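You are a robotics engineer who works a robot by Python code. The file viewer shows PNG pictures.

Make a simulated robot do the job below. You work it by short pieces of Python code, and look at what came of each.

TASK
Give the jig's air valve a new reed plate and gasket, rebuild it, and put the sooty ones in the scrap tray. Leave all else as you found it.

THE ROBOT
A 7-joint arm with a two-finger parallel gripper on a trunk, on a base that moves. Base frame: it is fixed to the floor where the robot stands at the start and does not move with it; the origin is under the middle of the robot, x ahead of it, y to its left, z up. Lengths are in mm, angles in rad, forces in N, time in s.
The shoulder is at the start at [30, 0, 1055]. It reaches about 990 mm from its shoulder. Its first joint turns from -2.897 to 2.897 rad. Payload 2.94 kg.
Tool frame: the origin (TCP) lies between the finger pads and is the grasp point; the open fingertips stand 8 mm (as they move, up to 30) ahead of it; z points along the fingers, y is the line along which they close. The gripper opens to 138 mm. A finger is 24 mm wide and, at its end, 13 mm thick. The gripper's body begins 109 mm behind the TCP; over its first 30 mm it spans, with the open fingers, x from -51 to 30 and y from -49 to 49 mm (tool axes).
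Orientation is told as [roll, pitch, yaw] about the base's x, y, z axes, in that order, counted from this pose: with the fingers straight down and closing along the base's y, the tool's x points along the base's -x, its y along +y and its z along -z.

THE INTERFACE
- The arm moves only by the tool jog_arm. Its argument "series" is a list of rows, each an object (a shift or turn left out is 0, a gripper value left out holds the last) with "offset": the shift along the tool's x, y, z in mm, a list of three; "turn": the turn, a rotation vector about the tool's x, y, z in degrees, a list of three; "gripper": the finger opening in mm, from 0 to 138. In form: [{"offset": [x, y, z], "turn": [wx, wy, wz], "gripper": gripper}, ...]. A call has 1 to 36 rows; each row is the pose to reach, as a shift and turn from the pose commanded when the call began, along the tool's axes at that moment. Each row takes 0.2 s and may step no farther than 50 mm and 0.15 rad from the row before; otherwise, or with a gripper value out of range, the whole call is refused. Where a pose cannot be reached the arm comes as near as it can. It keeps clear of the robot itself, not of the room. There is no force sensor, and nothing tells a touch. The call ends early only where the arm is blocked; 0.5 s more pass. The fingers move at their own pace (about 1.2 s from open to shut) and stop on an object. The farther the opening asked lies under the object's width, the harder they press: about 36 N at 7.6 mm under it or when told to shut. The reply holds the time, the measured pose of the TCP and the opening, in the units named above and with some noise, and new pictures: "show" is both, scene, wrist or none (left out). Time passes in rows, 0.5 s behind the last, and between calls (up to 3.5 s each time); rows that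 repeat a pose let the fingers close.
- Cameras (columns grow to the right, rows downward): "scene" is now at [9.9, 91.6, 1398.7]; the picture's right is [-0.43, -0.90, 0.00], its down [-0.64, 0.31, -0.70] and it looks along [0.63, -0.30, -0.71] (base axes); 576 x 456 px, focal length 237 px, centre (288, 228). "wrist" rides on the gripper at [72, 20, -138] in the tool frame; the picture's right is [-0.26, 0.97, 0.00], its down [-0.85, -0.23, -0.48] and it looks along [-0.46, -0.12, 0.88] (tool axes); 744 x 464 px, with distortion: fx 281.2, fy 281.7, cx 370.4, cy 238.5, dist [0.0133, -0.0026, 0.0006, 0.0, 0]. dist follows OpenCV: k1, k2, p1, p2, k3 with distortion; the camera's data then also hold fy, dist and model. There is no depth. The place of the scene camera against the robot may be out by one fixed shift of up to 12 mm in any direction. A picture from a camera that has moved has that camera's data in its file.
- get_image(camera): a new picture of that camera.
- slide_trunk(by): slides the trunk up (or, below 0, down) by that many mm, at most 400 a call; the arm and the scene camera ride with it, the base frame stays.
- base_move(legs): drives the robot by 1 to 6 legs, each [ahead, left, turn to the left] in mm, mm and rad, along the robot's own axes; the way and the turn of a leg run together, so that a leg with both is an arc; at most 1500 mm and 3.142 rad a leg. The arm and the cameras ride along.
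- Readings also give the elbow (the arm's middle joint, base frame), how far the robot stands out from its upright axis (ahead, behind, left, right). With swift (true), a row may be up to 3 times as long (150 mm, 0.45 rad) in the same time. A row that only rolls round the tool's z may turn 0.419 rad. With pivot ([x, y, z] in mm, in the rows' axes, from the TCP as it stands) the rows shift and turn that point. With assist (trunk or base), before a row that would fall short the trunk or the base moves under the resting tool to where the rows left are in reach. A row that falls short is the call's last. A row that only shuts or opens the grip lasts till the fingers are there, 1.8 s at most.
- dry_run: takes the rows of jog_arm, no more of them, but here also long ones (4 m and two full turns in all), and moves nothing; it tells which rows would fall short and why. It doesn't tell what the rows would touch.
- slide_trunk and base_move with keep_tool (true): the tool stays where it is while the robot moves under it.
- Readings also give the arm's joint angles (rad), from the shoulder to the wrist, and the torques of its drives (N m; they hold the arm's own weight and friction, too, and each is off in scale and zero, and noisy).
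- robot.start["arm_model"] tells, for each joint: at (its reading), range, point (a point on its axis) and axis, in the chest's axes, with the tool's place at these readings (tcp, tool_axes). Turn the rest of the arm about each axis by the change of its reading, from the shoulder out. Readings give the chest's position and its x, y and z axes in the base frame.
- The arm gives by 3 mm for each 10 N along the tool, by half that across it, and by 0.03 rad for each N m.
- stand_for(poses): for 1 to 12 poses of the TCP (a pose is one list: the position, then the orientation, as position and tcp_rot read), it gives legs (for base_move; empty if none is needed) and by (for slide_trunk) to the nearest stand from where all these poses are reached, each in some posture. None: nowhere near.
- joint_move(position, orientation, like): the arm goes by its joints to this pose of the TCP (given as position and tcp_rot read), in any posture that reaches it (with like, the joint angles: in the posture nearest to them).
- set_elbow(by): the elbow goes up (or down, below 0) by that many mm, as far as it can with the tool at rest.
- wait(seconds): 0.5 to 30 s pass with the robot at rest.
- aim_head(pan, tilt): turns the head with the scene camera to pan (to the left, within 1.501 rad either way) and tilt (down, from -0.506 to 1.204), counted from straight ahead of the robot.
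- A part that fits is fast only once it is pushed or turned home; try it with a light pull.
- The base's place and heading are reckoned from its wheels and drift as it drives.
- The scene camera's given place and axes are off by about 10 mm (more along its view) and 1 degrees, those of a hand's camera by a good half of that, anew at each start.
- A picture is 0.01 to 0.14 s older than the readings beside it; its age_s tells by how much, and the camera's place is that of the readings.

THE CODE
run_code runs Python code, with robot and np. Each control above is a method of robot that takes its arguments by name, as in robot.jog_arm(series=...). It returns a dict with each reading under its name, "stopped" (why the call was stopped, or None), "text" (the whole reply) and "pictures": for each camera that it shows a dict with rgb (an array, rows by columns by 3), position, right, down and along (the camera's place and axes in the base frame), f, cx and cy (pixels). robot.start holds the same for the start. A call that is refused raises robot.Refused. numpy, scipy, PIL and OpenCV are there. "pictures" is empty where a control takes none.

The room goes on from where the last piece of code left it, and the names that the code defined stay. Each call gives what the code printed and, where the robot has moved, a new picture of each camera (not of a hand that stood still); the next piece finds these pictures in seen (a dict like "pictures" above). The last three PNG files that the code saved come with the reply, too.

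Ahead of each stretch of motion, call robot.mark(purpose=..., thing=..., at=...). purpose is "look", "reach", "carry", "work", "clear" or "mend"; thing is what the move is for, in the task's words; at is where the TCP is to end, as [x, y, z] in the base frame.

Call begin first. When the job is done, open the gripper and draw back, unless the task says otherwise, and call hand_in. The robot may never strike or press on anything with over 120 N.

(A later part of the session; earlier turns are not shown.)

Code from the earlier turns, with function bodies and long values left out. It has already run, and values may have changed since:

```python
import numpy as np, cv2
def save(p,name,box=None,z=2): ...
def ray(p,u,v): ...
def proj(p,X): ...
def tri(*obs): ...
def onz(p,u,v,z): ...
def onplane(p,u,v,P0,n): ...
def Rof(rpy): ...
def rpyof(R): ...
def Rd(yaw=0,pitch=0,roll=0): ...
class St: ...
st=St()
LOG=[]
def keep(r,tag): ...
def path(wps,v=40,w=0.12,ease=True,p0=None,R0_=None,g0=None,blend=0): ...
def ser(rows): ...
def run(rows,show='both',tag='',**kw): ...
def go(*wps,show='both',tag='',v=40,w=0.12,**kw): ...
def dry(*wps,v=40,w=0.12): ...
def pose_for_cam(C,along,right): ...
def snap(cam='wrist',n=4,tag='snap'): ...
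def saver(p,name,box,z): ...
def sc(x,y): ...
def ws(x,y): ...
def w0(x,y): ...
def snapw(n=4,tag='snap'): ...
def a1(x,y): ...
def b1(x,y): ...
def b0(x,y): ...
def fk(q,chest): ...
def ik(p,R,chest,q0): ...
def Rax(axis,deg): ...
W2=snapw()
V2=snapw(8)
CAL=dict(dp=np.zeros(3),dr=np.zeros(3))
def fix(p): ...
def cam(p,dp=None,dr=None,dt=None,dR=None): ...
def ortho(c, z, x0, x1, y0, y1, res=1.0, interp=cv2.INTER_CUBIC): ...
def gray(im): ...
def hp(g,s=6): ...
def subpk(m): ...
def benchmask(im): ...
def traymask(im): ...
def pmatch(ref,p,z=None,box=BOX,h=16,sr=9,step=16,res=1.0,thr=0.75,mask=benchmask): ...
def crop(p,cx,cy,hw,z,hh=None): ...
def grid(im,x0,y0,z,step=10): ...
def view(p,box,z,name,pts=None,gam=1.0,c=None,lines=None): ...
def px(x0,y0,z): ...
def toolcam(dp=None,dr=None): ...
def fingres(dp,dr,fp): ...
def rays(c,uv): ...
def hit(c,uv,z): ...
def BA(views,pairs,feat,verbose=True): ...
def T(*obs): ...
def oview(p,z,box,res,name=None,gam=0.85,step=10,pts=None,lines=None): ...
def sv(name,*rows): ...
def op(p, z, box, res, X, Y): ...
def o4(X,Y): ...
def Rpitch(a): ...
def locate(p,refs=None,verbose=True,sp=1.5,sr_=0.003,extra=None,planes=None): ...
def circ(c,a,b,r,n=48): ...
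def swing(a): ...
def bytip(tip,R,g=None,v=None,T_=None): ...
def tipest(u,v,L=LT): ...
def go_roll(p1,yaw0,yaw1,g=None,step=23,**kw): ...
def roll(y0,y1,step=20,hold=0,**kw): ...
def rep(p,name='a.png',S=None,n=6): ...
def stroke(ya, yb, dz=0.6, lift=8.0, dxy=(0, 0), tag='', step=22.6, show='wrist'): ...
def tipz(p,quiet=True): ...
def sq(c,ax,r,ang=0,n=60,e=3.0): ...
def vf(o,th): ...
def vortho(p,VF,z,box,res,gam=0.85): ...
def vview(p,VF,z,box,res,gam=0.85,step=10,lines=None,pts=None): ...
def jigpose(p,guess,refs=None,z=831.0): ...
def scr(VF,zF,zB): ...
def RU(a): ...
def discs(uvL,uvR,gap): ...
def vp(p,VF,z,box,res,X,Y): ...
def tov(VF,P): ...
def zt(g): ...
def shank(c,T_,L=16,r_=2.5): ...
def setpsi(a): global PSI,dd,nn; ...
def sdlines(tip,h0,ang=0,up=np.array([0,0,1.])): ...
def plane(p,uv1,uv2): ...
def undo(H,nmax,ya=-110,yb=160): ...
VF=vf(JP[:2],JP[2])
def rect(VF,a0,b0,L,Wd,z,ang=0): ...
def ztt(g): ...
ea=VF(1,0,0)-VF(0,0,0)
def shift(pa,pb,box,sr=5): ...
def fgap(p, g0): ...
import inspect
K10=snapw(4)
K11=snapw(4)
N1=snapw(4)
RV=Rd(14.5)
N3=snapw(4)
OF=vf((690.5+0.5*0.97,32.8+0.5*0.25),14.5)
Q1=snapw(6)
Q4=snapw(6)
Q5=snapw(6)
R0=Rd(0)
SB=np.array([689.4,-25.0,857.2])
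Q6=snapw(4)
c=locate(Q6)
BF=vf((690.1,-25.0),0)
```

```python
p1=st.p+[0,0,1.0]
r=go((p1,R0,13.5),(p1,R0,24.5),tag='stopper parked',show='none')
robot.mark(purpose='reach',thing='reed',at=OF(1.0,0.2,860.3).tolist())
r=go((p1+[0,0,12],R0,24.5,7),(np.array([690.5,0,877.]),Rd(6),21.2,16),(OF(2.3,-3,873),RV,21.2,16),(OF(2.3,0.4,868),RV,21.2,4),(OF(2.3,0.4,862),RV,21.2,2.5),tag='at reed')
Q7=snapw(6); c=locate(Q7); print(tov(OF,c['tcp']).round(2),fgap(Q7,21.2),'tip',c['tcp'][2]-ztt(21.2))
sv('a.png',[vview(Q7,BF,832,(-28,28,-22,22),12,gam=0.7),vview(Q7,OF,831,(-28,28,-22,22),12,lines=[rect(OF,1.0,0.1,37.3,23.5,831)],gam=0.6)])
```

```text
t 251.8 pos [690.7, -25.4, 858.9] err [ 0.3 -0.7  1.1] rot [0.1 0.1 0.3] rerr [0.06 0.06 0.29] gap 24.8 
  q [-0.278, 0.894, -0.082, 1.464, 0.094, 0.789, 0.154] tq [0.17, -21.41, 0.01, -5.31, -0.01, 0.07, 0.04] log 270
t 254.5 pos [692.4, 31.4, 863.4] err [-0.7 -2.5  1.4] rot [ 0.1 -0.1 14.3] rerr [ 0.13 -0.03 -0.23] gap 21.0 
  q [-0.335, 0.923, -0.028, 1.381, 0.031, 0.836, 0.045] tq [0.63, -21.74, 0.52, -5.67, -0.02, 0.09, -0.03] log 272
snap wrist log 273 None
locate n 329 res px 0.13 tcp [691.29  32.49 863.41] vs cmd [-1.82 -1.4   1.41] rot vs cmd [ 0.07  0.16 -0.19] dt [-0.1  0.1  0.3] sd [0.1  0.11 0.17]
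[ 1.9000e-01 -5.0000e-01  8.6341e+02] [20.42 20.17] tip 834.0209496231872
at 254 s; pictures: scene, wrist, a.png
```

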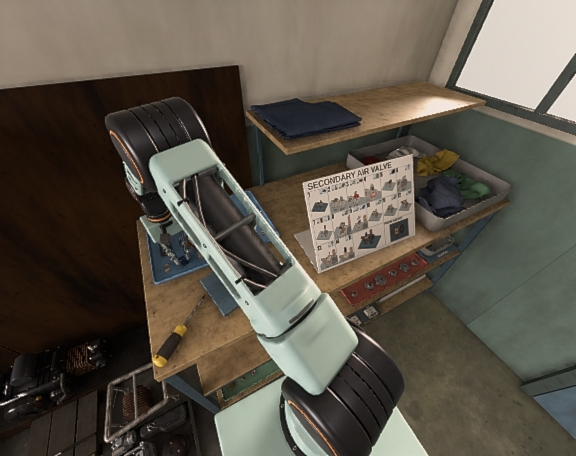

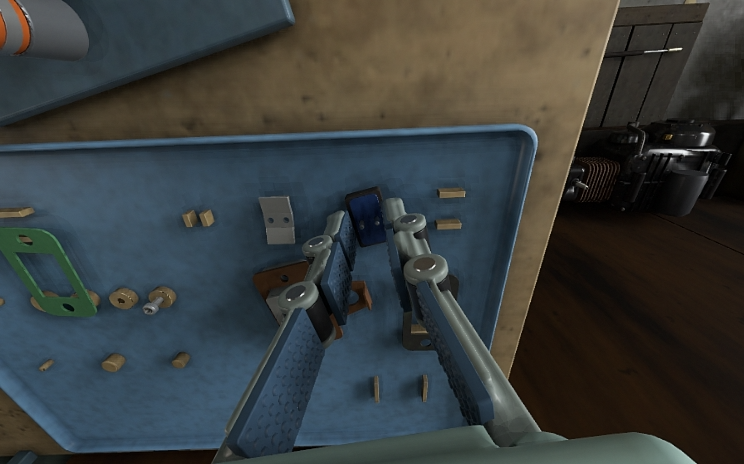

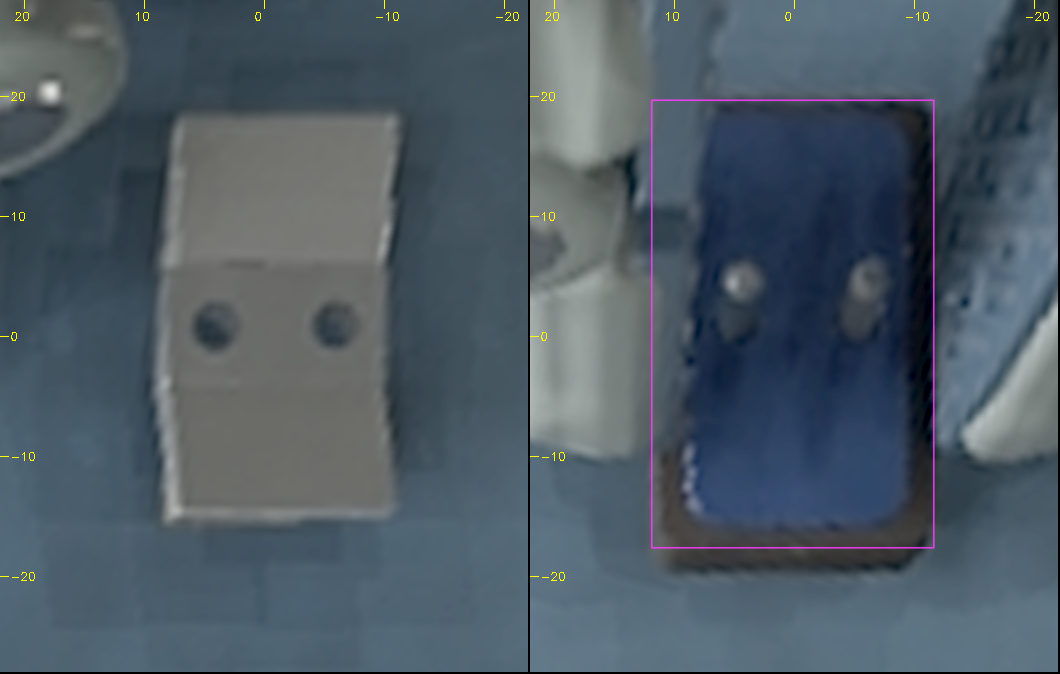

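```python
p1=st.p+ea*0.4+[0,0,-5.6]
r=go((p1,RV,21.2,1.2),tag='reed on ledge',show='wrist')
Q8=snapw(4); c=locate(Q8); print(tov(OF,c['tcp']).round(2),'tip',c['tcp'][2]-ztt(21.0))
r=go((p1,RV,15.2),tag='reed pinched')
Q9=snapw(6); c=locate(Q9); print(tov(OF,c['tcp']).round(2),fgap(Q9,18),'tip',c['tcp'][2]-ztt(18))
sv('a.png',[vview(p,OF,831,(-28,28,-22,22),12,lines=[rect(OF,1.0,0.1,37.3,23.5,831)],gam=0.6) for p in (Q8,Q9)])
```

```text
t 255.6 pos [692.3, 32.6, 860.1] err [-1.2 -1.4  3.7] rot [ 0.2 -0.1 14.3] rerr [ 0.19 -0.07 -0.23] gap 21.0 
  q [-0.335, 0.932, -0.026, 1.375, 0.033, 0.833, 0.047] tq [0.83, -19.06, 0.82, -3.6, 0.06, -0.28, -0.07] log 274
snap wrist log 275 None
locate n 325 res px 0.13 tcp [691.98  32.97 859.94] vs cmd [-1.52 -1.02  3.54] rot vs cmd [ 0.09  0.15 -0.19] dt [1.2 0.7 0.4] sd [0.11 0.11 0.17]
[ 9.8000e-01 -2.1000e-01  8.5994e+02] tip 830.5650223531987
t 256.2 pos [693.0, 33.7, 860.8] err [-0.5 -0.3  4.4] rot [ 0.2 -0.2 14.3] rerr [ 0.22 -0.18 -0.23] gap 13.8 
  q [-0.335, 0.93, -0.026, 1.377, 0.033, 0.831, 0.045] tq [0.04, -17.33, 0.65, -3.75, 0.0, -0.01, 0.05] log 277
snap wrist log 278 None
locate n 319 res px 0.12 tcp [692.4   32.94 860.75] vs cmd [-1.1  -1.05  4.35] rot vs cmd [ 0.2  -0.03 -0.16] dt [ 0.2  0.4 -0.1] sd [0.11 0.11 0.17]
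[ 1.3700e+00 -3.4000e-01  8.6075e+02] [13.73 13.62] tip 831.6007093185649
at 256 s; pictures: scene, wrist, a.png
```

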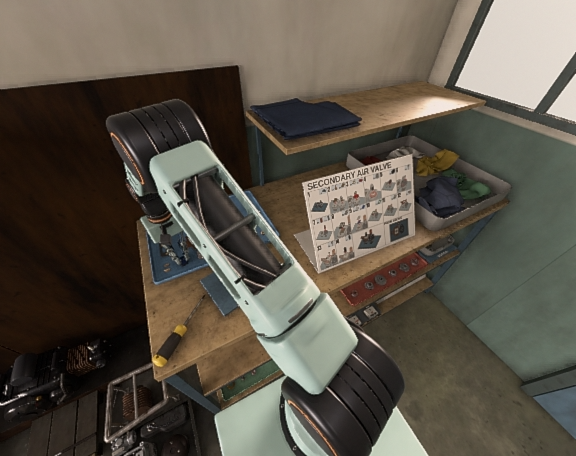

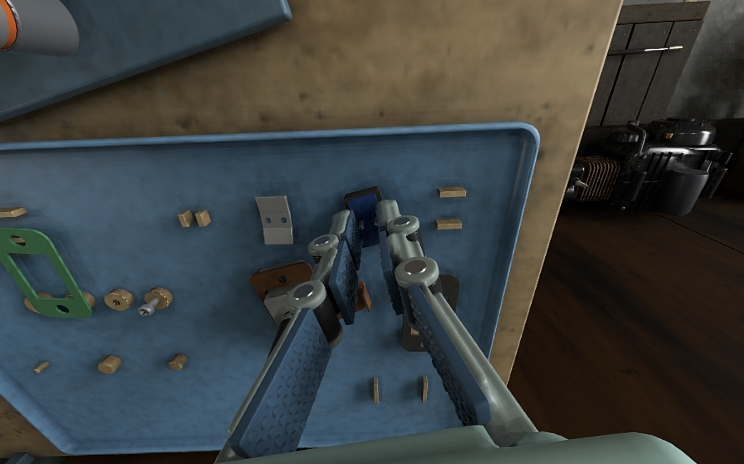

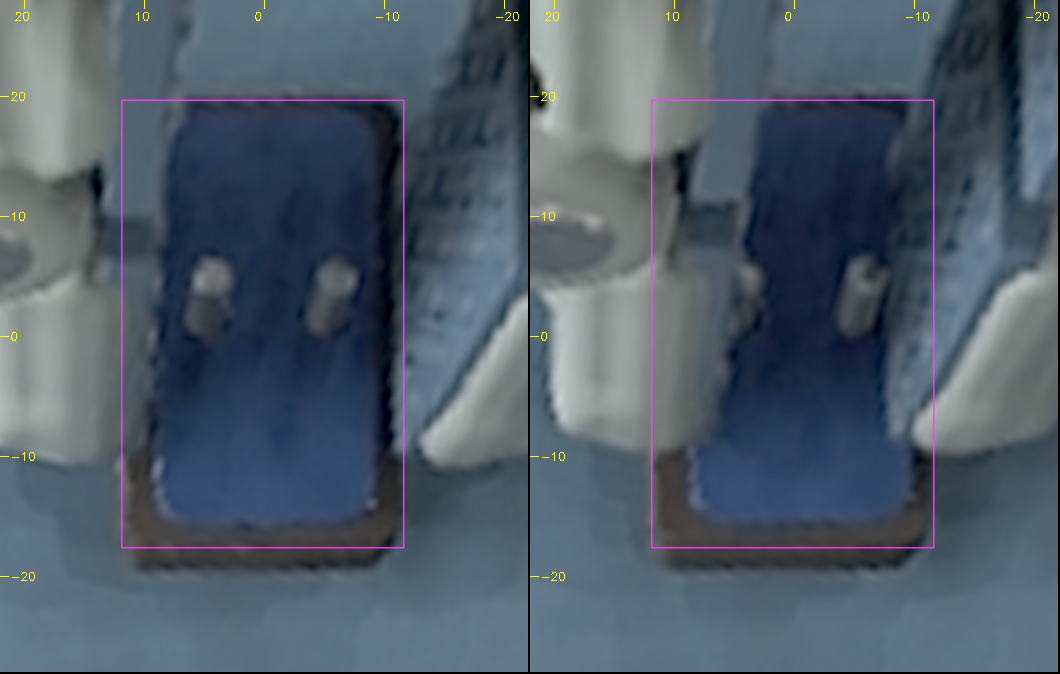

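```python
ims=[oview(p,823.3,(735,860,-275,-115),3.6,) for p in (N1,Q1)]
ims2=[oview(p,823.3,(735,860,-275,-115),3.6,) for p in (K10,W2)]
sv('a.png',ims,ims2)
```

```text
at 256 s; pictures: a.png
```

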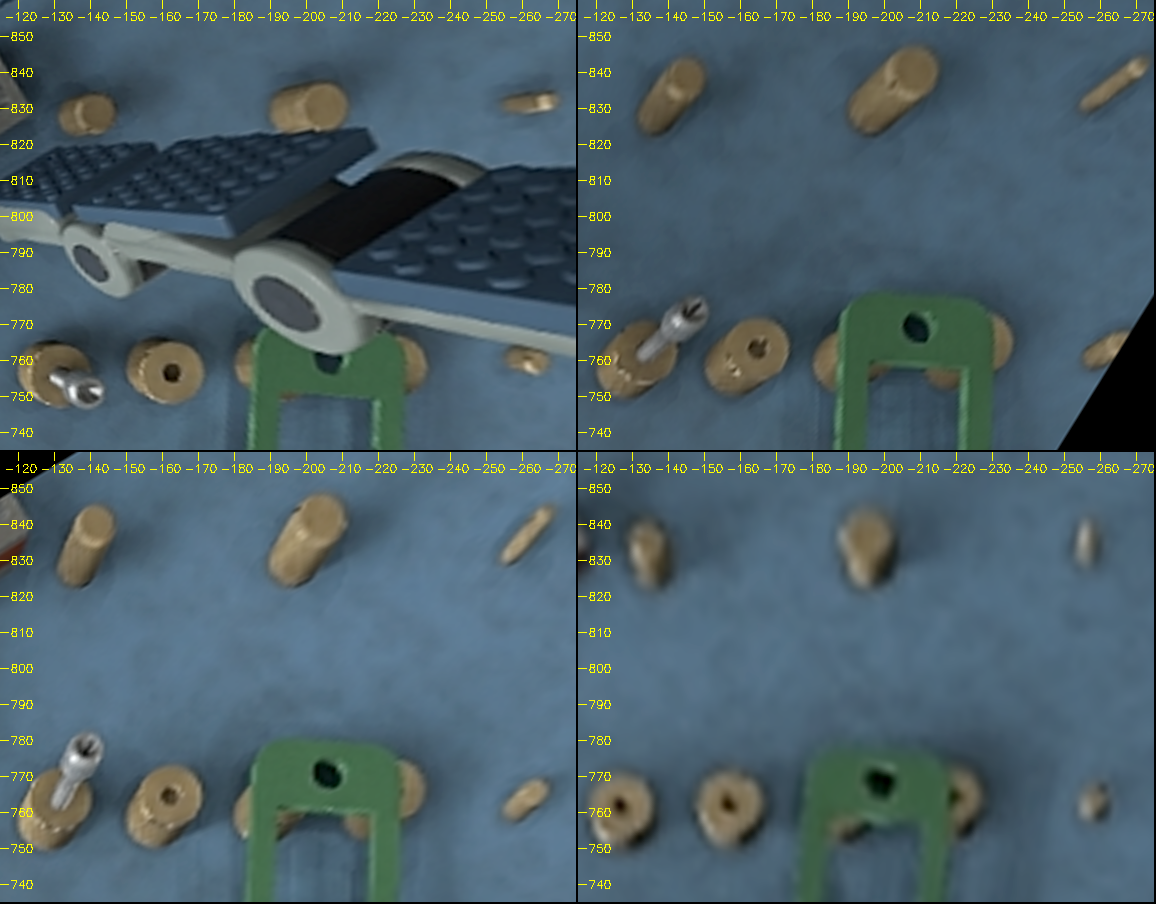

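```python
print(CAL['fp'],CAL['zs'])
sv('a.png',[vview(p,VF,829,(-100,130,-110,130),2.4,step=20) for p in (K10,N3)],[vview(p,VF,829,(-100,130,-110,130),2.4,step=20) for p in (Q5,V2)])
sc_=[(i,e['tag']) for i,e in enumerate(LOG) if e['cam']=='scene']; print(sc_)
```

```text
[11.66008183  0.9151381  33.11400148 13.13055668 13.8015772  36.3125251
 25.72540004 27.29712163  6.4228885 ] [819.19194292 823.37115344]
[(0, 'start'), (2, 'sheet'), (5, 'snap'), (6, 'front'), (10, 'v1'), (13, 'v2'), (16, 'sdpre'), (19, 'sdgrip'), (22, 'sdabove'), (25, 'swing50'), (28, 'snap'), (29, 'inline'), (32, 'aboveF'), (35, 'overF'), (38, 'inF'), (41, 'F1'), (44, 'F2'), (60, 'liftF'), (63, 'layU'), (66, 'laid'), (69, 'overF2'), (72, 'gripF'), (75, 'pullF'), (78, 'outF'), (81, 'overRing'), (84, 'inRing'), (87, 'inRing2'), (90, 'relRing'), (93, 'overSD'), (96, 'gripSD2'), (99, 'overB'), (102, 'inB'), (105, 'B1'), (118, 'layU2'), (121, 'laid2'), (124, 'overHose'), (127, 'gripHose'), (130, 'pullHose'), (133, 'liftCover'), (136, 'overTray'), (139, 'snap'), (140, 'setCover'), (143, 'relCover'), (146, 'overOpen'), (149, 'overPlate'), (152, 'landGasket'), (155, 'gripPlate'), (158, 'pullPlate'), (161, 'overTrayP'), (164, 'setP'), (167, 'relP'), (170, 'overGasket'), (173, 'atGasket'), (176, 'pinchGasket'), (179, 'liftGasket'), (182, 'deeper'), (185, 'liftGasket2'), (188, 'atGasket2'), (191, 'pinch2'), (194, 'raiseEnd'), (197, 'atGasket3'), (201, 'snap'), (202, 'gk low'), (205, 'gk peel'), (208, 'gk centre'), (211, 'gk pinch'), (214, 'gk low2'), (217, 'gk push'), (220, 'gk peel2'), (223, 'gk deep'), (226, 'gk pinch deep'), (229, 'gk lift deep'), (232, 'gk over D'), (236, 'over new plate'), (239, 'new plate gripped'), (242, 'plate over pocket'), (245, 'plate at rim'), (248, 'plate pressed'), (251, 'plate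 released'), (254, 'over stopper'), (257, 'on ledge'), (262, 'stopper pinched'), (265, 'stopper lifted'), (268, 'stopper on B'), (271, 'at reed'), (276, 'reed pinched')]
at 256 s; pictures: a.png
```

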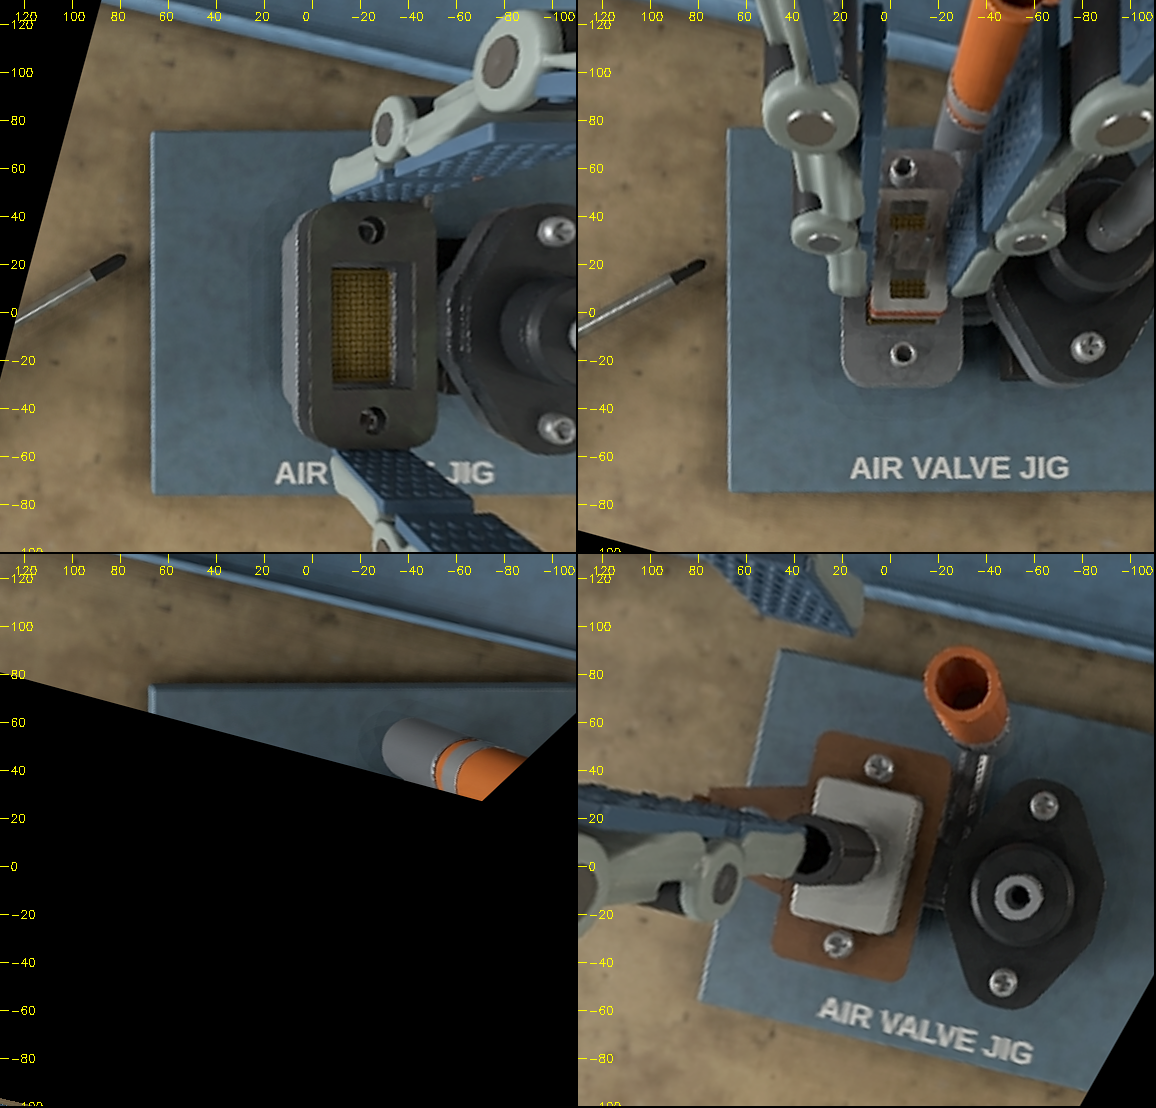

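```python
ims=[]
for i in (25,29,32,63,99,133):
    e=LOG[i]; P=e['tcp']+e['R']@np.array([20,0,-100.]); u,v=proj(e,P)[0]; u=int(np.clip(u,50,526)); v=int(np.clip(v,50,406))
    box=lambda x0,x1,y0,y1,z0,z1:[np.array([e['tcp']+e['R']@np.array([x,y,z]) for x,y in ((x0,y0),(x1,y0),(x1,y1),(x0,y1),(x0,y0))]) for z in (z0,z1)]
    ims.append(view(e,(u-50,v-50,u+50,v+50),4,None,pts=[e['tcp']+e['R']@np.array([72,20,-138.]),e['tcp']],gam=0.7,c=e,lines=box(-51,30,-49,49,-109,-139)))
    print(i,e['tag'],e['tcp'],np.degrees(rpyof(e['R'])).round(0))
sv('a.png',ims[:3],ims[3:])
print(robot.start['arm_model'])
```

```text
25 swing50 [411.1 110.7 857.3] [ -0. -50. -42.]
29 inline [406.  114.3 836.5] [  3. -87. -45.]
32 aboveF [ 506.9  -92.9 1094.1] [  0.  -0. -42.]
63 layU [408.1 114.8 858.3] [ -1.  84. 137.]
99 overB [ 563.1  -79.2 1078.1] [   0.    0. -133.]
133 liftCover [532.9 -85.2 989.3] [ 0. -0. 15.]
{'at': [-0.27855, 0.03368, -0.03246, 1.72648, 0.00122, 1.38143, 0.24574], 'range': [[-2.86234, 2.86234], [-1.46608, 2.05949], [-2.56563, 2.56563], [0.03491, 2.56563], [-2.86234, 2.86234], [-2.00713, 2.00713], [-3.00197, 3.00197]], 'point': [[30.0, 0.0, -140.0], [30.0, 0.0, 0.0], [33.5, 1.0, 107.9], [74.8, 11.7, 358.6], [187.8, 40.0, 371.1], [414.5, 96.9, 326.3], [414.5, 96.9, 256.3]], 'axis': [[0.0, 0.0, -1.0], [-0.2749, 0.9615, 0.0], [0.0325, 0.0093, 0.9994], [-0.2436, 0.9699, -0.0011], [0.9526, 0.239, -0.1883], [-0.2434, 0.9699, 0.0002], [0.0, 0.0002, -1.0]], 'slides': [False, False, False, False, False, False, False], 'tcp': [414.5, 97.0, 54.3], 'tool_axes': [[-1.0, -0.0001, 0.0], [-0.0001, 1.0, 0.0002], [0.0, 0.0002, -1.0]]}
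at 256 s; pictures: a.png
```

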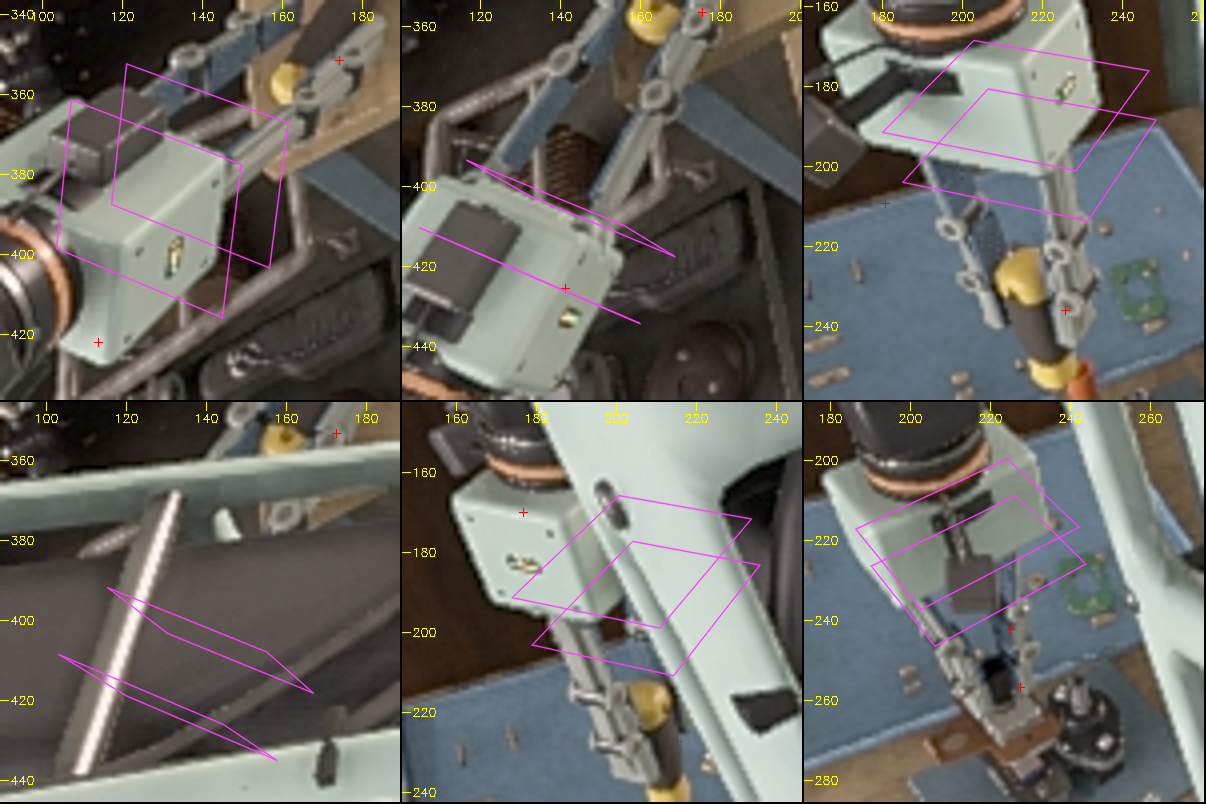

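```python
def RL(psi,th): return Rax([0,0,1],psi)@Rax([0,1,0],th)@Rd(0)
print(np.abs(RL(14.5,0)-RV).max())
TIPC=np.array([0,0,29.5])
def wt(P,R,g,v=None,T_=TIPC):
    w=(np.array(P,float)-R@T_,R,g); return w if v is None else w+(v,)
tp=OF(0.5,-0.1,837)
pick=[wt(tp,RL(14.5,-th),34) for th in (10,20,30,40,50,58)]
swing_=[wt(OF(-4,0,852),RL(14.5,-52),19),wt((660,28,866),RL(26,-32),19),wt((620,18,872),RL(55,-12),19),wt((585,3,870),RL(86,8),19),wt(VF(46,62,862),RL(102,26),19),wt(VF(45,54,852),RL(104.5,45),19),wt(VF(45,52,845),RL(104.5,76),19)]
print(st.last['text'][:1500])
q=np.array(st.last['joint angles']); 
dry(*pick); dry(*(pick+swing_))
```

```text
0.0
t: 256.2
position: [693.0, 33.7, 860.8]
tcp_rot: [0.003, -0.004, 0.249]
finger_gap: 13.8
joint angles: [-0.335, 0.93, -0.026, 1.377, 0.033, 0.831, 0.045]
joint torques: [0.04, -17.33, 0.65, -3.75, 0.0, -0.01, 0.05]
elbow: [425.4, -49.4, 1344.7]
joints allow a turn about the tool's z of: [3.491, -3.665]
trunk travel left (down, up): [-375.0, 79.0]
robot x, y, heading: [101.8, -150.9, -0.005]
stands out: [645.0, 283.0, 283.0, 283.0]
chest position: [100.3, -151.9, 1155.2]
chest axes: [[1.0, -0.0018, 0.0007], [0.0018, 1.0, 0.0002], [-0.0007, -0.0002, 1.0]]
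head pan, tilt: [-0.45, 0.796]
every row is in reach
every row is in reach
at 256 s; pictures: scene, wrist
```

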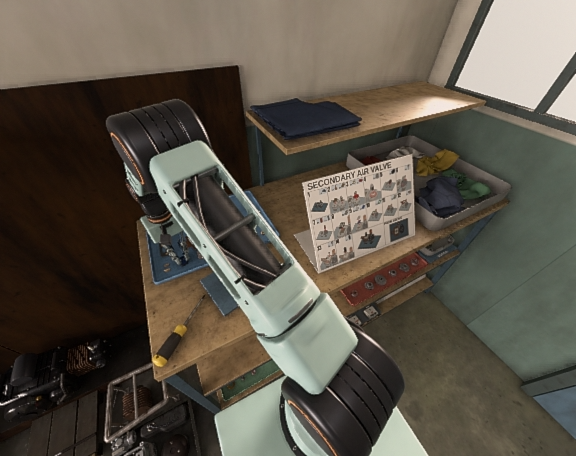

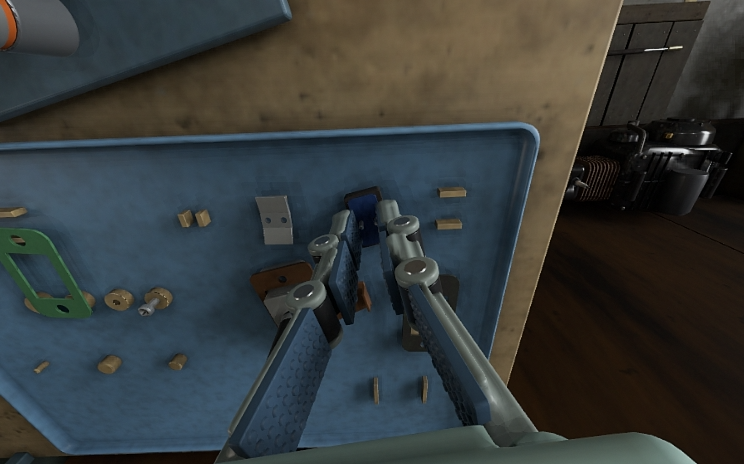

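```python
chest=np.array(st.last['chest position'])
def simq(wps,every=2,q0=None,**kw):
    q=np.array(st.last['joint angles']) if q0 is None else q0
    rows=path(wps,**kw)
    for i,(p,R,g) in enumerate(rows):
        qn,e_,pts=ik(p,R,chest,q); dq=np.abs(qn-q).max(); q=qn
        if i%every==0 or i==len(rows)-1: print(i,p.round(0),q.round(2),'dq',dq.round(2),'e',round(e_,1),'elbow',pts[3].round(0),'wrist',pts[5].round(0))
    return q
simq(pick+swing_)
```

```text
0 [690.  33. 861.] [-0.33  0.87 -0.01  1.5   0.01  0.68  0.06] dq 0.15 e 0.0 elbow [ 412.  -55. 1360.] wrist [ 667.   27. 1132.]
2 [684.  31. 865.] [-0.34  0.78 -0.01  1.73 -0.03  0.38  0.1 ] dq 0.15 e 0.0 elbow [ 391.  -61. 1388.] wrist [ 616.   13. 1128.]
4 [679.  30. 864.] [-0.38  0.73 -0.05  1.91 -0.06  0.07  0.15] dq 0.16 e 0.0 elbow [ 378.  -55. 1400.] wrist [5.68e+02 1.00e+00 1.11e+03]
6 [675.  29. 861.] [-0.41  0.73 -0.08  2.06  0.06 -0.26  0.06] dq 0.16 e 0.0 elbow [ 375.  -48. 1400.] wrist [ 524.  -10. 1084.]
8 [671.  28. 858.] [-0.37  0.78 -0.02  2.17  0.12 -0.59 -0.01] dq 0.17 e 0.0 elbow [ 389.  -51. 1387.] wrist [ 485.  -20. 1050.]
10 [668.  27. 854.] [-0.37  0.87 -0.    2.23  0.11 -0.89 -0.  ] dq 0.13 e 0.0 elbow [ 407.  -46. 1362.] wrist [ 455.  -28. 1014.]
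12 [665.  26. 870.] [-0.36  0.8  -0.    2.25  0.12 -0.81 -0.01] dq 0.22 e 0.0 elbow [ 393.  -52. 1383.] wrist [ 457.  -28. 1038.]
14 [655.  24. 881.] [-0.3   0.68  0.01  2.21 -0.04 -0.49 -0.01] dq 0.16 e 0.0 elbow [ 371.  -76. 1414.] wrist [ 484.  -38. 1083.]
16 [646.  21. 891.] [-0.18  0.61  0.11  2.13 -0.28 -0.16  0.09] dq 0.17 e 0.0 elbow [ 360. -105. 1430.] wrist [ 516.  -42. 1122.]
18 [636.  18. 894.] [ 0.01  0.62  0.31  2.07 -0.35  0.07 -0.07] dq 0.16 e 0.0 elbow [ 365. -144. 1430.] wrist [ 539.  -46. 1140.]
20 [626.  16. 898.] [-0.03  0.61  0.26  1.99  0.03  0.27 -0.59] dq 0.26 e 0.0 elbow [ 364. -135. 1431.] wrist [ 562.  -43. 1155.]
22 [616.  13. 901.] [-0.2   0.62  0.08  1.9   0.2   0.48 -0.88] dq 0.1 e 0.0 elbow [ 361. -104. 1429.] wrist [ 584.  -33. 1167.]
24 [606.  11. 900.] [-0.3   0.63  0.    1.85  0.1   0.59 -0.92] dq 0.06 e 0.0 elbow [ 359.  -81. 1426.] wrist [ 590.  -10. 1171.]
26 [596.   9. 900.] [-0.36  0.65 -0.01  1.81 -0.04  0.68 -0.94] dq 0.07 e 0.0 elbow [ 359.  -67. 1422.] wrist [ 592.   17. 1172.]
28 [585.   7. 899.] [-0.41  0.67 -0.01  1.79 -0.17  0.76 -0.96] dq 0.06 e 0.0 elbow [ 359.  -52. 1417.] wrist [ 588.   45. 1169.]
30 [572.   3. 894.] [-0.51  0.68 -0.02  1.81 -0.37  0.8  -0.87] dq 0.1 e 0.0 elbow [ 352.  -28. 1413.] wrist [ 564.   82. 1154.]
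32 [559.  -2. 889.] [-0.6   0.71 -0.02  1.84 -0.56  0.85 -0.77] dq 0.09 e 0.0 elbow [ 346.   -5. 1405.] wrist [ 534.  115. 1133.]
34 [558.  -2. 878.] [-0.7   0.83 -0.02  1.77 -0.71  1.   -0.59] dq 0.08 e 0.0 elbow [ 352.   34. 1373.] wrist [ 517.  163. 1090.]
36 [557.  -1. 869.] [-0.78  0.97 -0.02  1.66 -0.81  1.19 -0.48] dq 0.1 e 0.0 elbow [ 357.   70. 1329.] wrist [ 504.  204. 1039.]
38 [556.   1. 860.] [-0.83  1.14 -0.02  1.52 -0.86  1.39 -0.42] dq 0.1 e 0.0 elbow [ 361.   99. 1276.] wrist [495. 237. 981.]
40 [556.   3. 852.] [-0.86  1.31 -0.02  1.36 -0.92  1.59 -0.39] dq 0.1 e 0.0 elbow [ 362.  119. 1214.] wrist [490. 259. 918.]
at 256 s; pictures: none, as the robot has not moved
```

```python
robot.mark(purpose='reach',thing='sooty plate, to tip the reed off its pins',at=pick[-1][0].tolist())
p1=st.p+[0,0,4.2]
tp=OF(1.5,0.2,837.5)
r=go((p1,RV,15.2),(p1,RV,34),wt(tp,RL(14.5,-6),34),*[wt(tp,RL(14.5,-th),34) for th in (12.5,19,25.5,32,38.5,45,51.5,56,58)],tag='lean pick')
U1=snapw(6); c=locate(U1); print('tip centre',tov(OF,c['tcp']+c['R']@TIPC).round(2),'reported',tov(OF,U1['tcp']+U1['R']@TIPC).round(2))
sv('a.png',[view(U1,(300,150,440,290),7,None,gam=0.7,lines=[rect(OF,1.1,-0.1,37.3,23.3,831),rect(OF,1.1,-0.1,37.3,23.3,823.3)])])
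```

```text
t 259.1 pos [667.2, 26.0, 857.0] err [-1.  -1.2  3.9] rot [ -0.1 -58.6  14.7] rerr [ 0.1  -0.61  0.13] gap 33.7 
  q [-0.468, 0.913, -0.101, 2.25, 0.099, -1.031, 0.093] tq [0.44, -14.41, 0.3, -0.39, -0.06, -0.36, 0.13] log 280
snap wrist log 281 None
locate n 68 res px 0.21 tcp [666.    25.98 856.19] vs cmd [-2.17 -1.25  3.06] rot vs cmd [ 0.06 -0.43  0.32] dt [-1.   0.6 -0.4] sd [0.11 0.07 0.07]
tip centre [-7.9000e-01 -3.5000e-01  8.4075e+02] reported [ 3.0000e-02 -1.2900e+00  8.4119e+02]
at 259 s; pictures: scene, wrist, a.png
```

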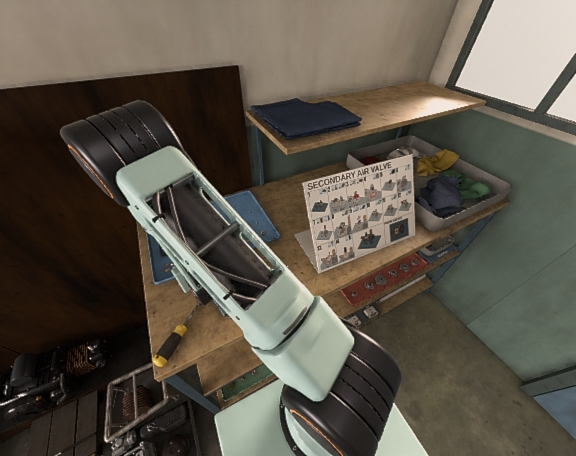

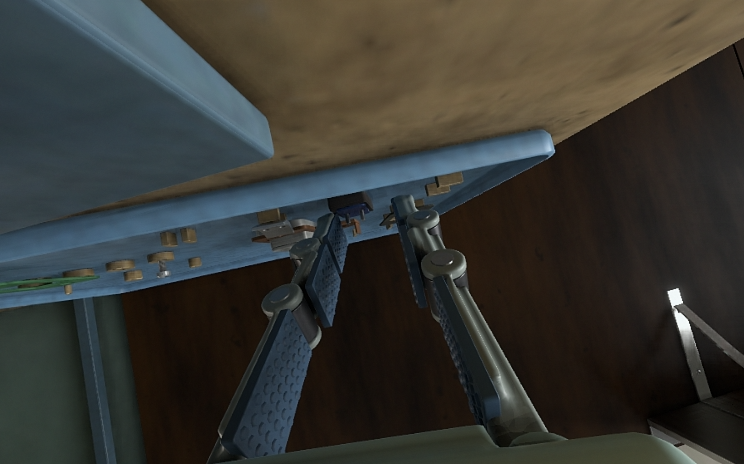

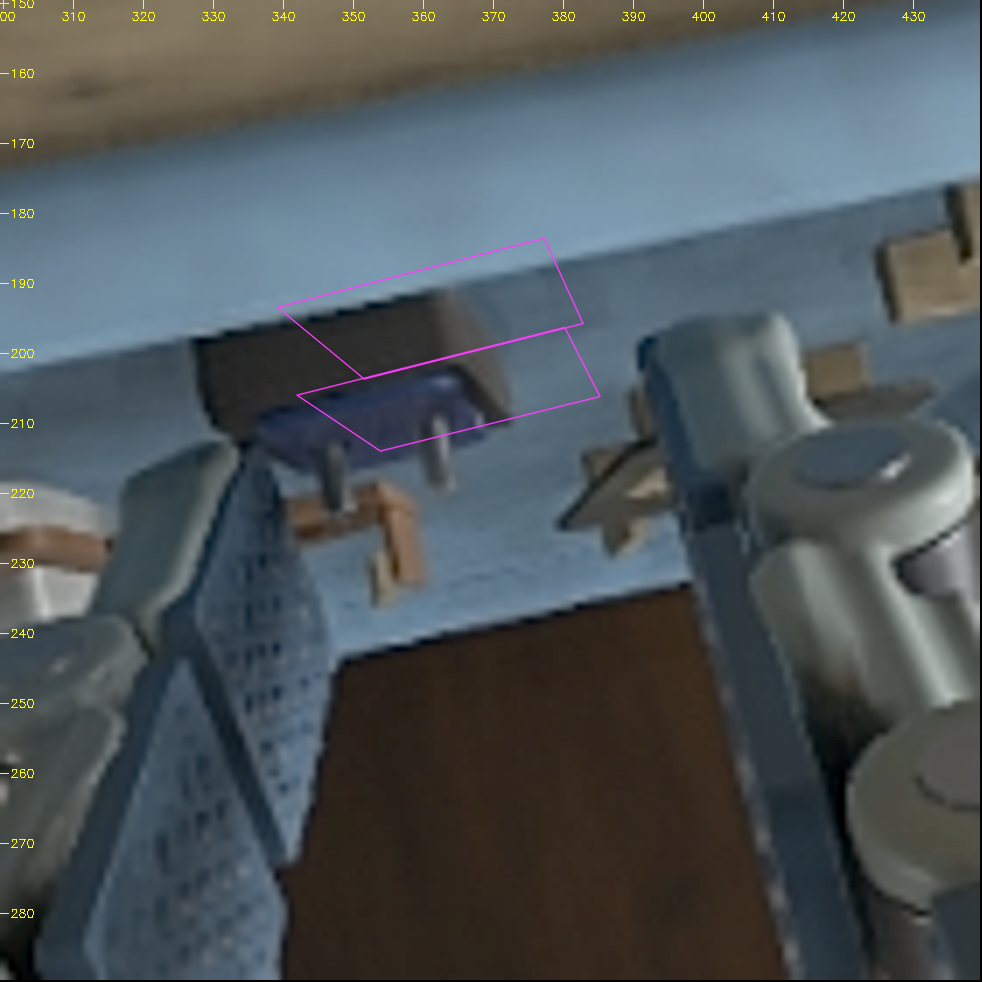

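```python
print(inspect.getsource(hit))
for uv,z in (((347,213.3),832),((361.7,209.6),832),((348.2,222.8),839),((362.7,219),839),((372.5,210),831),((365.5,201.5),831),((329,209.5),831)):
    print(uv,z,tov(OF,hit(U1,uv,z)).round(1))
def plate_lines(PFf,z0=823.3):
    L=[rect(PFf,0,0,37.3,23.3,z0+7.7),rect(PFf,0,0,37.3,23.3,z0),rect(PFf,0,0,34,18,z0+8.75)]
    for b in (-5.1,5.1): L.append(np.array([PFf(0,b,z0+8.7),PFf(0,b,z0+15.7)]))
    return L
ims=[]
for (a,b,y) in ((1.1,-8.3,14.5),(1.1,-8.3,10)):
    ims.append(view(U1,(315,180,395,235),12,None,gam=0.6,lines=plate_lines(vf(OF(a,b,0)[:2],y))))
sv('a.png',ims[0],ims[1])
```

```text
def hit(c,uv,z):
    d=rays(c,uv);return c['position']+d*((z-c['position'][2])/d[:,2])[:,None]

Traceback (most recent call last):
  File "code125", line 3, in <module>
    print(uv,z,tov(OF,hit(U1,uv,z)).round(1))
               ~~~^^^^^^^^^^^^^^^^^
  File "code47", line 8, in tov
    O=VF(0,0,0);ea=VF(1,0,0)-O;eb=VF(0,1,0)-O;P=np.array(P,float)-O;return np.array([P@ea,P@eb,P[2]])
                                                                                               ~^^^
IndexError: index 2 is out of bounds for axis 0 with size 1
at 259 s; pictures: none, as the robot has not moved
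```

```python
c=cam(U1)
for uv,z in (((347,213.3),832),((361.7,209.6),832),((348.2,222.8),839),((362.7,219),839),((372.5,210),831),((365.5,201.5),831),((329,209.5),831)):
    print(uv,z,tov(OF,hit(c,uv,z)[0]).round(1))
def plate_lines(PFf,z0=823.3):
    L=[rect(PFf,0,0,37.3,23.3,z0+7.7),rect(PFf,0,0,37.3,23.3,z0),rect(PFf,0,0,34,18,z0+8.75)]
    for b in (-5.1,5.1): L.append(np.array([PFf(0,b,z0+8.7),PFf(0,b,z0+15.7)]))
    return L
ims=[]
for (a,b,y) in ((1.1,-8.3,14.5),(1.1,-8.3,10)):
    ims.append(view(U1,(315,180,395,235),9,None,gam=0.6,lines=plate_lines(vf(OF(a,b,0)[:2],y))))
sv('a.png',ims[0],ims[1])
```

```text
(347, 213.3) 832 [  4.9 -13.8 832. ]
(361.7, 209.6) 832 [  4.8  -3.6 832. ]
(348.2, 222.8) 839 [  0.9 -13.7 839. ]
(362.7, 219) 839 [-2.00e-01 -3.70e+00  8.39e+02]
(372.5, 210) 831 [ 22.8   1.8 831. ]
(365.5, 201.5) 831 [-13.2   2.  831. ]
(329, 209.5) 831 [-16.7 -20.  831. ]
at 259 s; pictures: a.png
```

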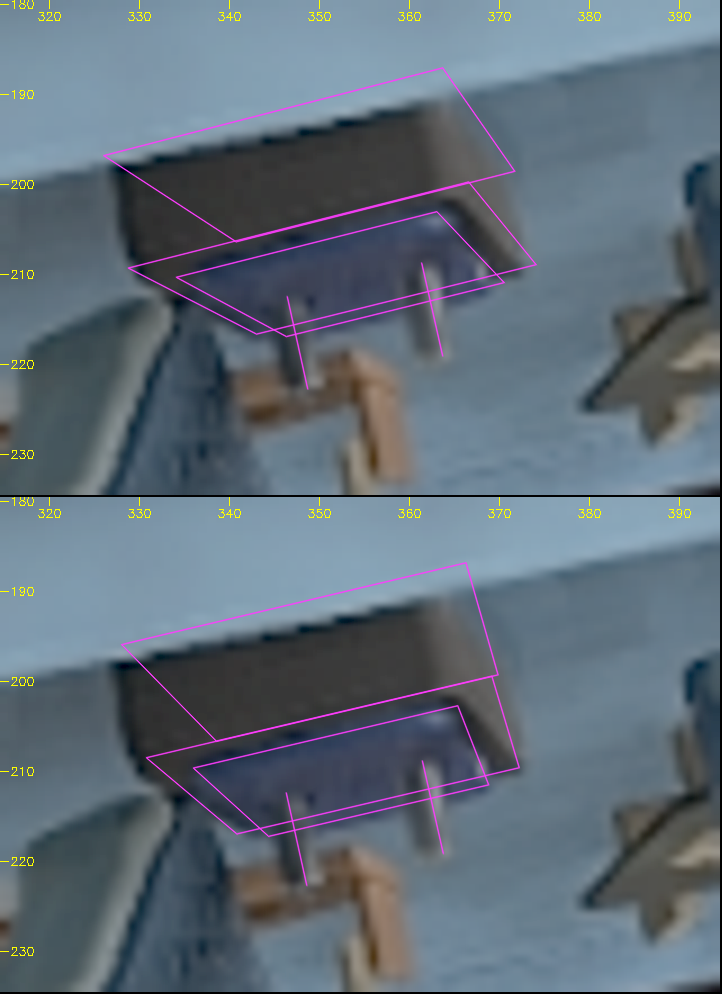

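```python
RP=RL(14.5,-58)
OF2=vf(OF(2.0,-8.7,0)[:2],14.5)
robot.mark(purpose='mend',thing='sooty plate: centre the fingers on it',at=wt(OF2(0,0,834),RP,34)[0].tolist())
r=go(wt(OF(1.5,0.2,843.5),RP,34,3),wt(OF2(1.0,0.2,843),RP,34,4.5),wt(OF2(1.0,0.2,833.6),RP,34,3),tag='lean pick low')
U2=snapw(6); c=locate(U2); print('tip centre',tov(OF2,c['tcp']+c['R']@TIPC).round(2),'C1',tov(OF2,c['tcp']+c['R']@[12,0,29.9]).round(2),'reported',tov(OF2,U2['tcp']+U2['R']@TIPC).round(2))
sv('a.png',[view(U2,(310,165,420,255),9,None,gam=0.6,lines=plate_lines(OF2))])
```

```text
t 261.1 pos [671.7, 19.7, 851.0] err [-0.1  0.5  1.8] rot [  0.3 -57.9  14.4] rerr [0.14 0.17 0.17] gap 33.7 
  q [-0.443, 0.925, -0.105, 2.232, 0.068, -1.016, 0.101] tq [0.66, -17.49, -0.2, -0.87, 0.05, -1.67, 0.05] log 283
snap wrist log 284 None
locate n 61 res px 0.17 tcp [671.86  18.76 849.63] vs cmd [ 0.06 -0.42  0.4 ] rot vs cmd [0.15 0.21 0.21] dt [ 0.3 -0.4  0.3] sd [0.1  0.07 0.08]
tip centre [ 9.0000e-01 -7.0000e-02  8.3393e+02] C1 [-5.1500e+00 -6.0000e-02  8.2356e+02] reported [7.1000e-01 3.4000e-01 8.3357e+02]
at 261 s; pictures: scene, wrist, a.png
```

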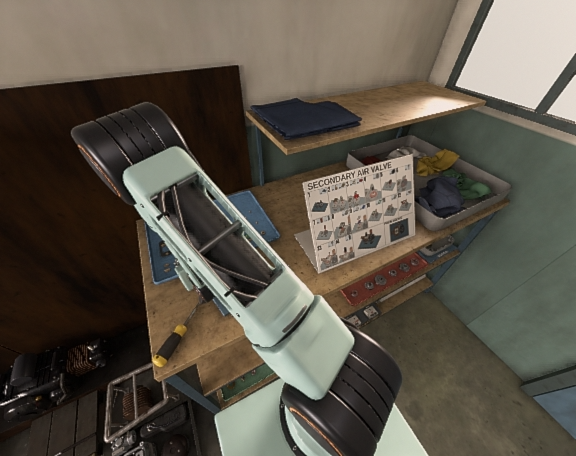

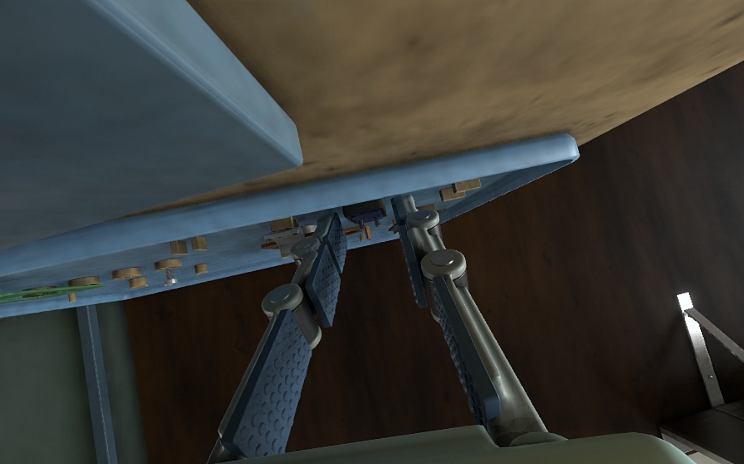

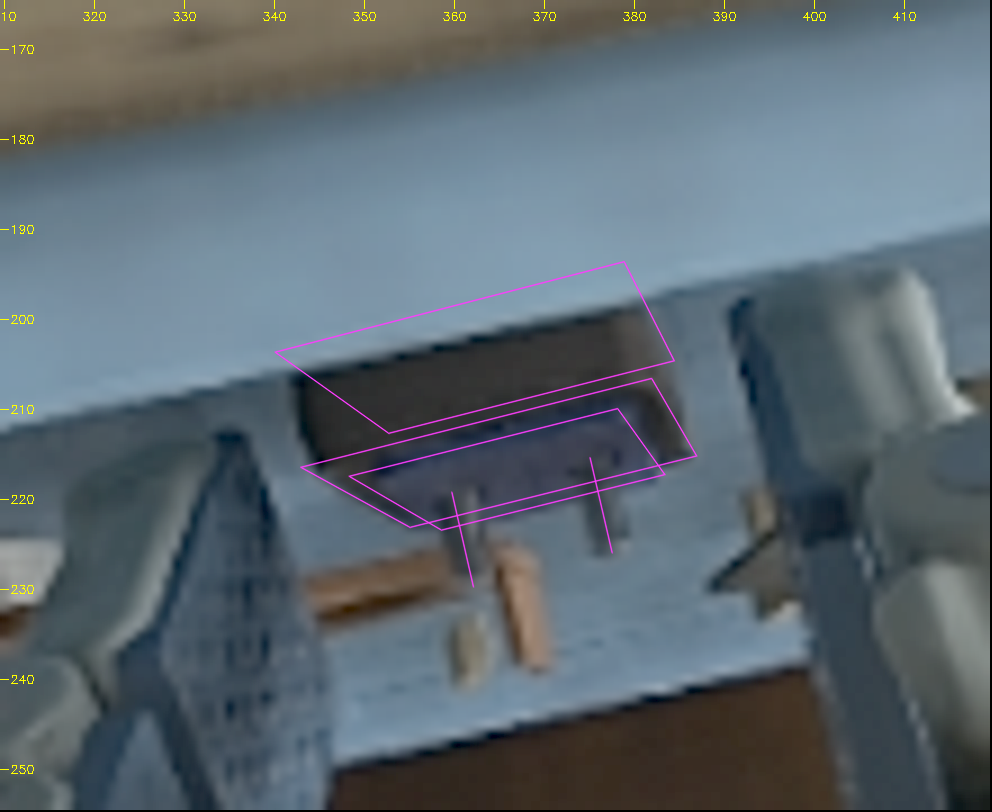

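```python
r=go((st.p,RP,18),tag='lean grip',show='wrist')
U3=snapw(4)
robot.mark(purpose='carry',thing='sooty plate with the reed on it',at=wt(VF(45,54,852),RL(104.5,45),19)[0].tolist())
r=go(wt(OF2(1.0,0.2,838),RP,18,2.5),wt(OF2(-3,0.2,856),RL(14.5,-52),18,8),tag='lean lifted')
U4=snapw(6); c=locate(U4)
sv('a.png',[view(p,(325,180,405,250),7,None,gam=0.6) for p in (U3,U4)])
```

```text
t 261.9 pos [671.6, 19.6, 851.0] err [-0.2  0.4  1.8] rot [  0.3 -57.9  14.4] rerr [0.14 0.17 0.17] gap 23.2 
  q [-0.443, 0.925, -0.105, 2.232, 0.068, -1.016, 0.103] tq [0.38, -17.73, -0.11, -1.13, 0.13, -1.59, -0.01] log 285
snap wrist log 286 None
t 263.3 pos [669.5, 17.7, 876.3] err [-0.1 -0.9  2.1] rot [  0.1 -52.   14.7] rerr [0.03 0.04 0.21] gap 23.2 
  q [-0.44, 0.782, -0.11, 2.251, 0.049, -0.791, 0.091] tq [0.47, -18.0, 0.04, -1.78, 0.04, -1.66, 0.03] log 288
snap wrist log 289 None
locate n 152 res px 0.1 tcp [667.65  17.75 874.76] vs cmd [-1.99 -0.87  0.6 ] rot vs cmd [0.03 0.16 0.21] dt [-1.4  0.4 -0.4] sd [0.22 0.12 0.15]
at 263 s; pictures: scene, wrist, a.png
```

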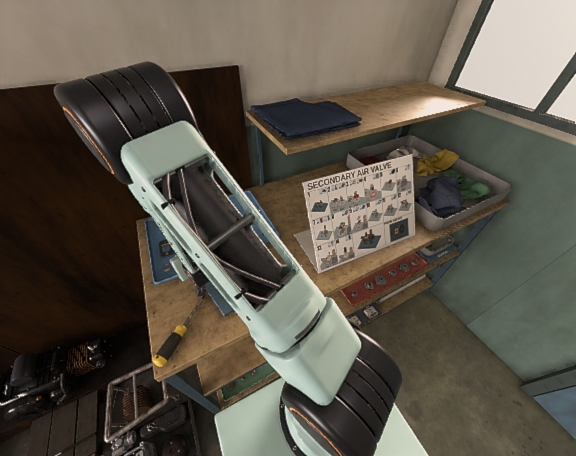

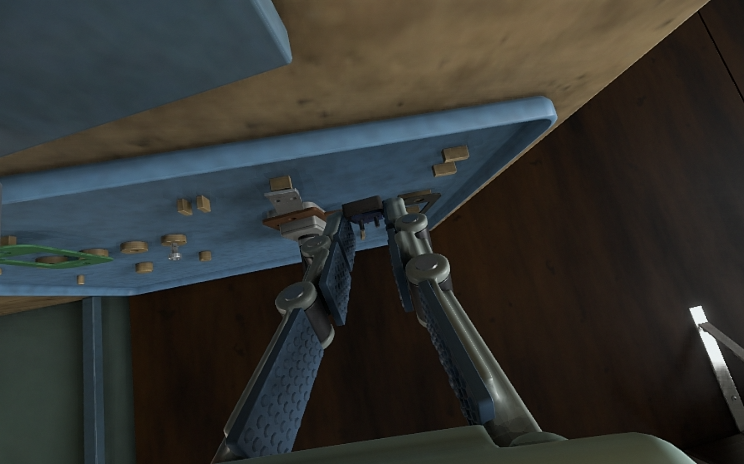

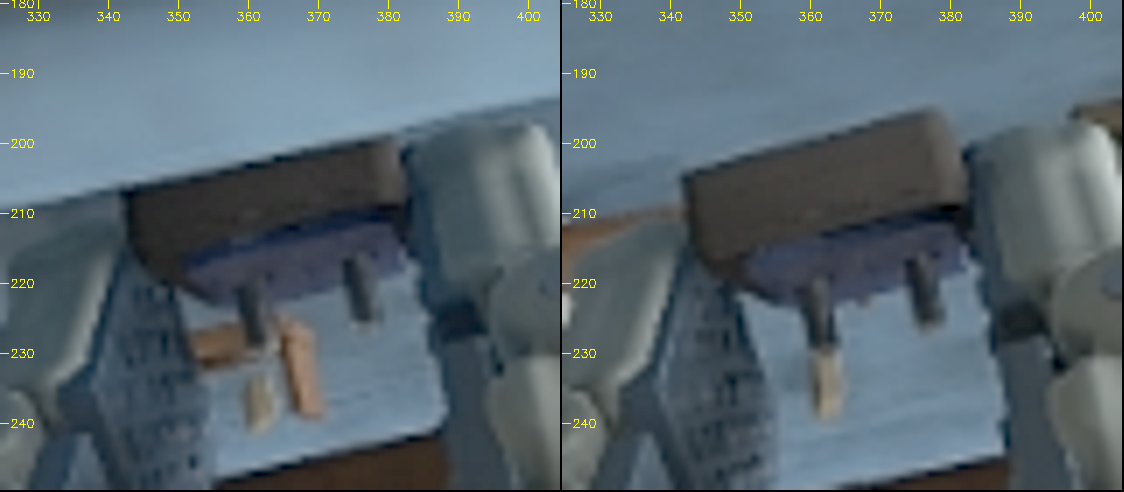

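```python
c2_=cam(U2); PO=c2_['R'].T@(OF2(0,0,831)-c2_['tcp']); EU=c2_['R'].T@ea; EW=c2_['R'].T@np.array([0,0,1.]); print(PO.round(2),EU.round(3),EW.round(3))
def wp_(P,psi,th,g=18,v=None): return wt(P,RL(psi,th),g,v,T_=PO)
sw=[wp_((672,22,862),14.5,-32),wp_((644,16,868),21,-13),wp_((614,6,868),52,-1),wp_((586,-4,865),84,10),wp_(VF(46,55,859),101,22),wp_(VF(45,43,855),104.5,32,v=8)]
r=go(*sw,tag='on end',w=0.11)
U5=snapw(6); c=locate(U5); print('origin',tov(VF,c['tcp']+c['R']@PO).round(2),'Phi',np.degrees(np.arccos((c['R']@EW)[2])).round(1))
sv('a.png',[view(p,(325,180,405,250),7,None,gam=0.6) for p in (U4,U5)])
```

```text
[ 2.96  0.07 30.29] [-0.532 -0.004  0.846] [-0.846  0.003 -0.532]
t 269.0 pos [560.7, -16.1, 879.8] err [ 0.2 -1.1  0.7] rot [ -0.2  32.  104.3] rerr [ 0.01 -0.15 -0.13] gap 23.2 
  q [-0.529, 0.757, 0.106, 1.848, -0.773, 0.927, -0.611] tq [0.57, -18.97, 1.03, -3.15, -0.39, 0.82, 0.0] log 291
snap wrist log 292 None
locate n 462 res px 0.11 tcp [560.23 -16.58 879.59] vs cmd [-0.23 -1.57  0.47] rot vs cmd [-0.22 -0.15 -0.1 ] dt [-0.7  0.8 -0.3] sd [0.11 0.09 0.1 ]
origin [ 44.39  41.44 855.55] Phi 90.1
at 269 s; pictures: scene, wrist, a.png
```

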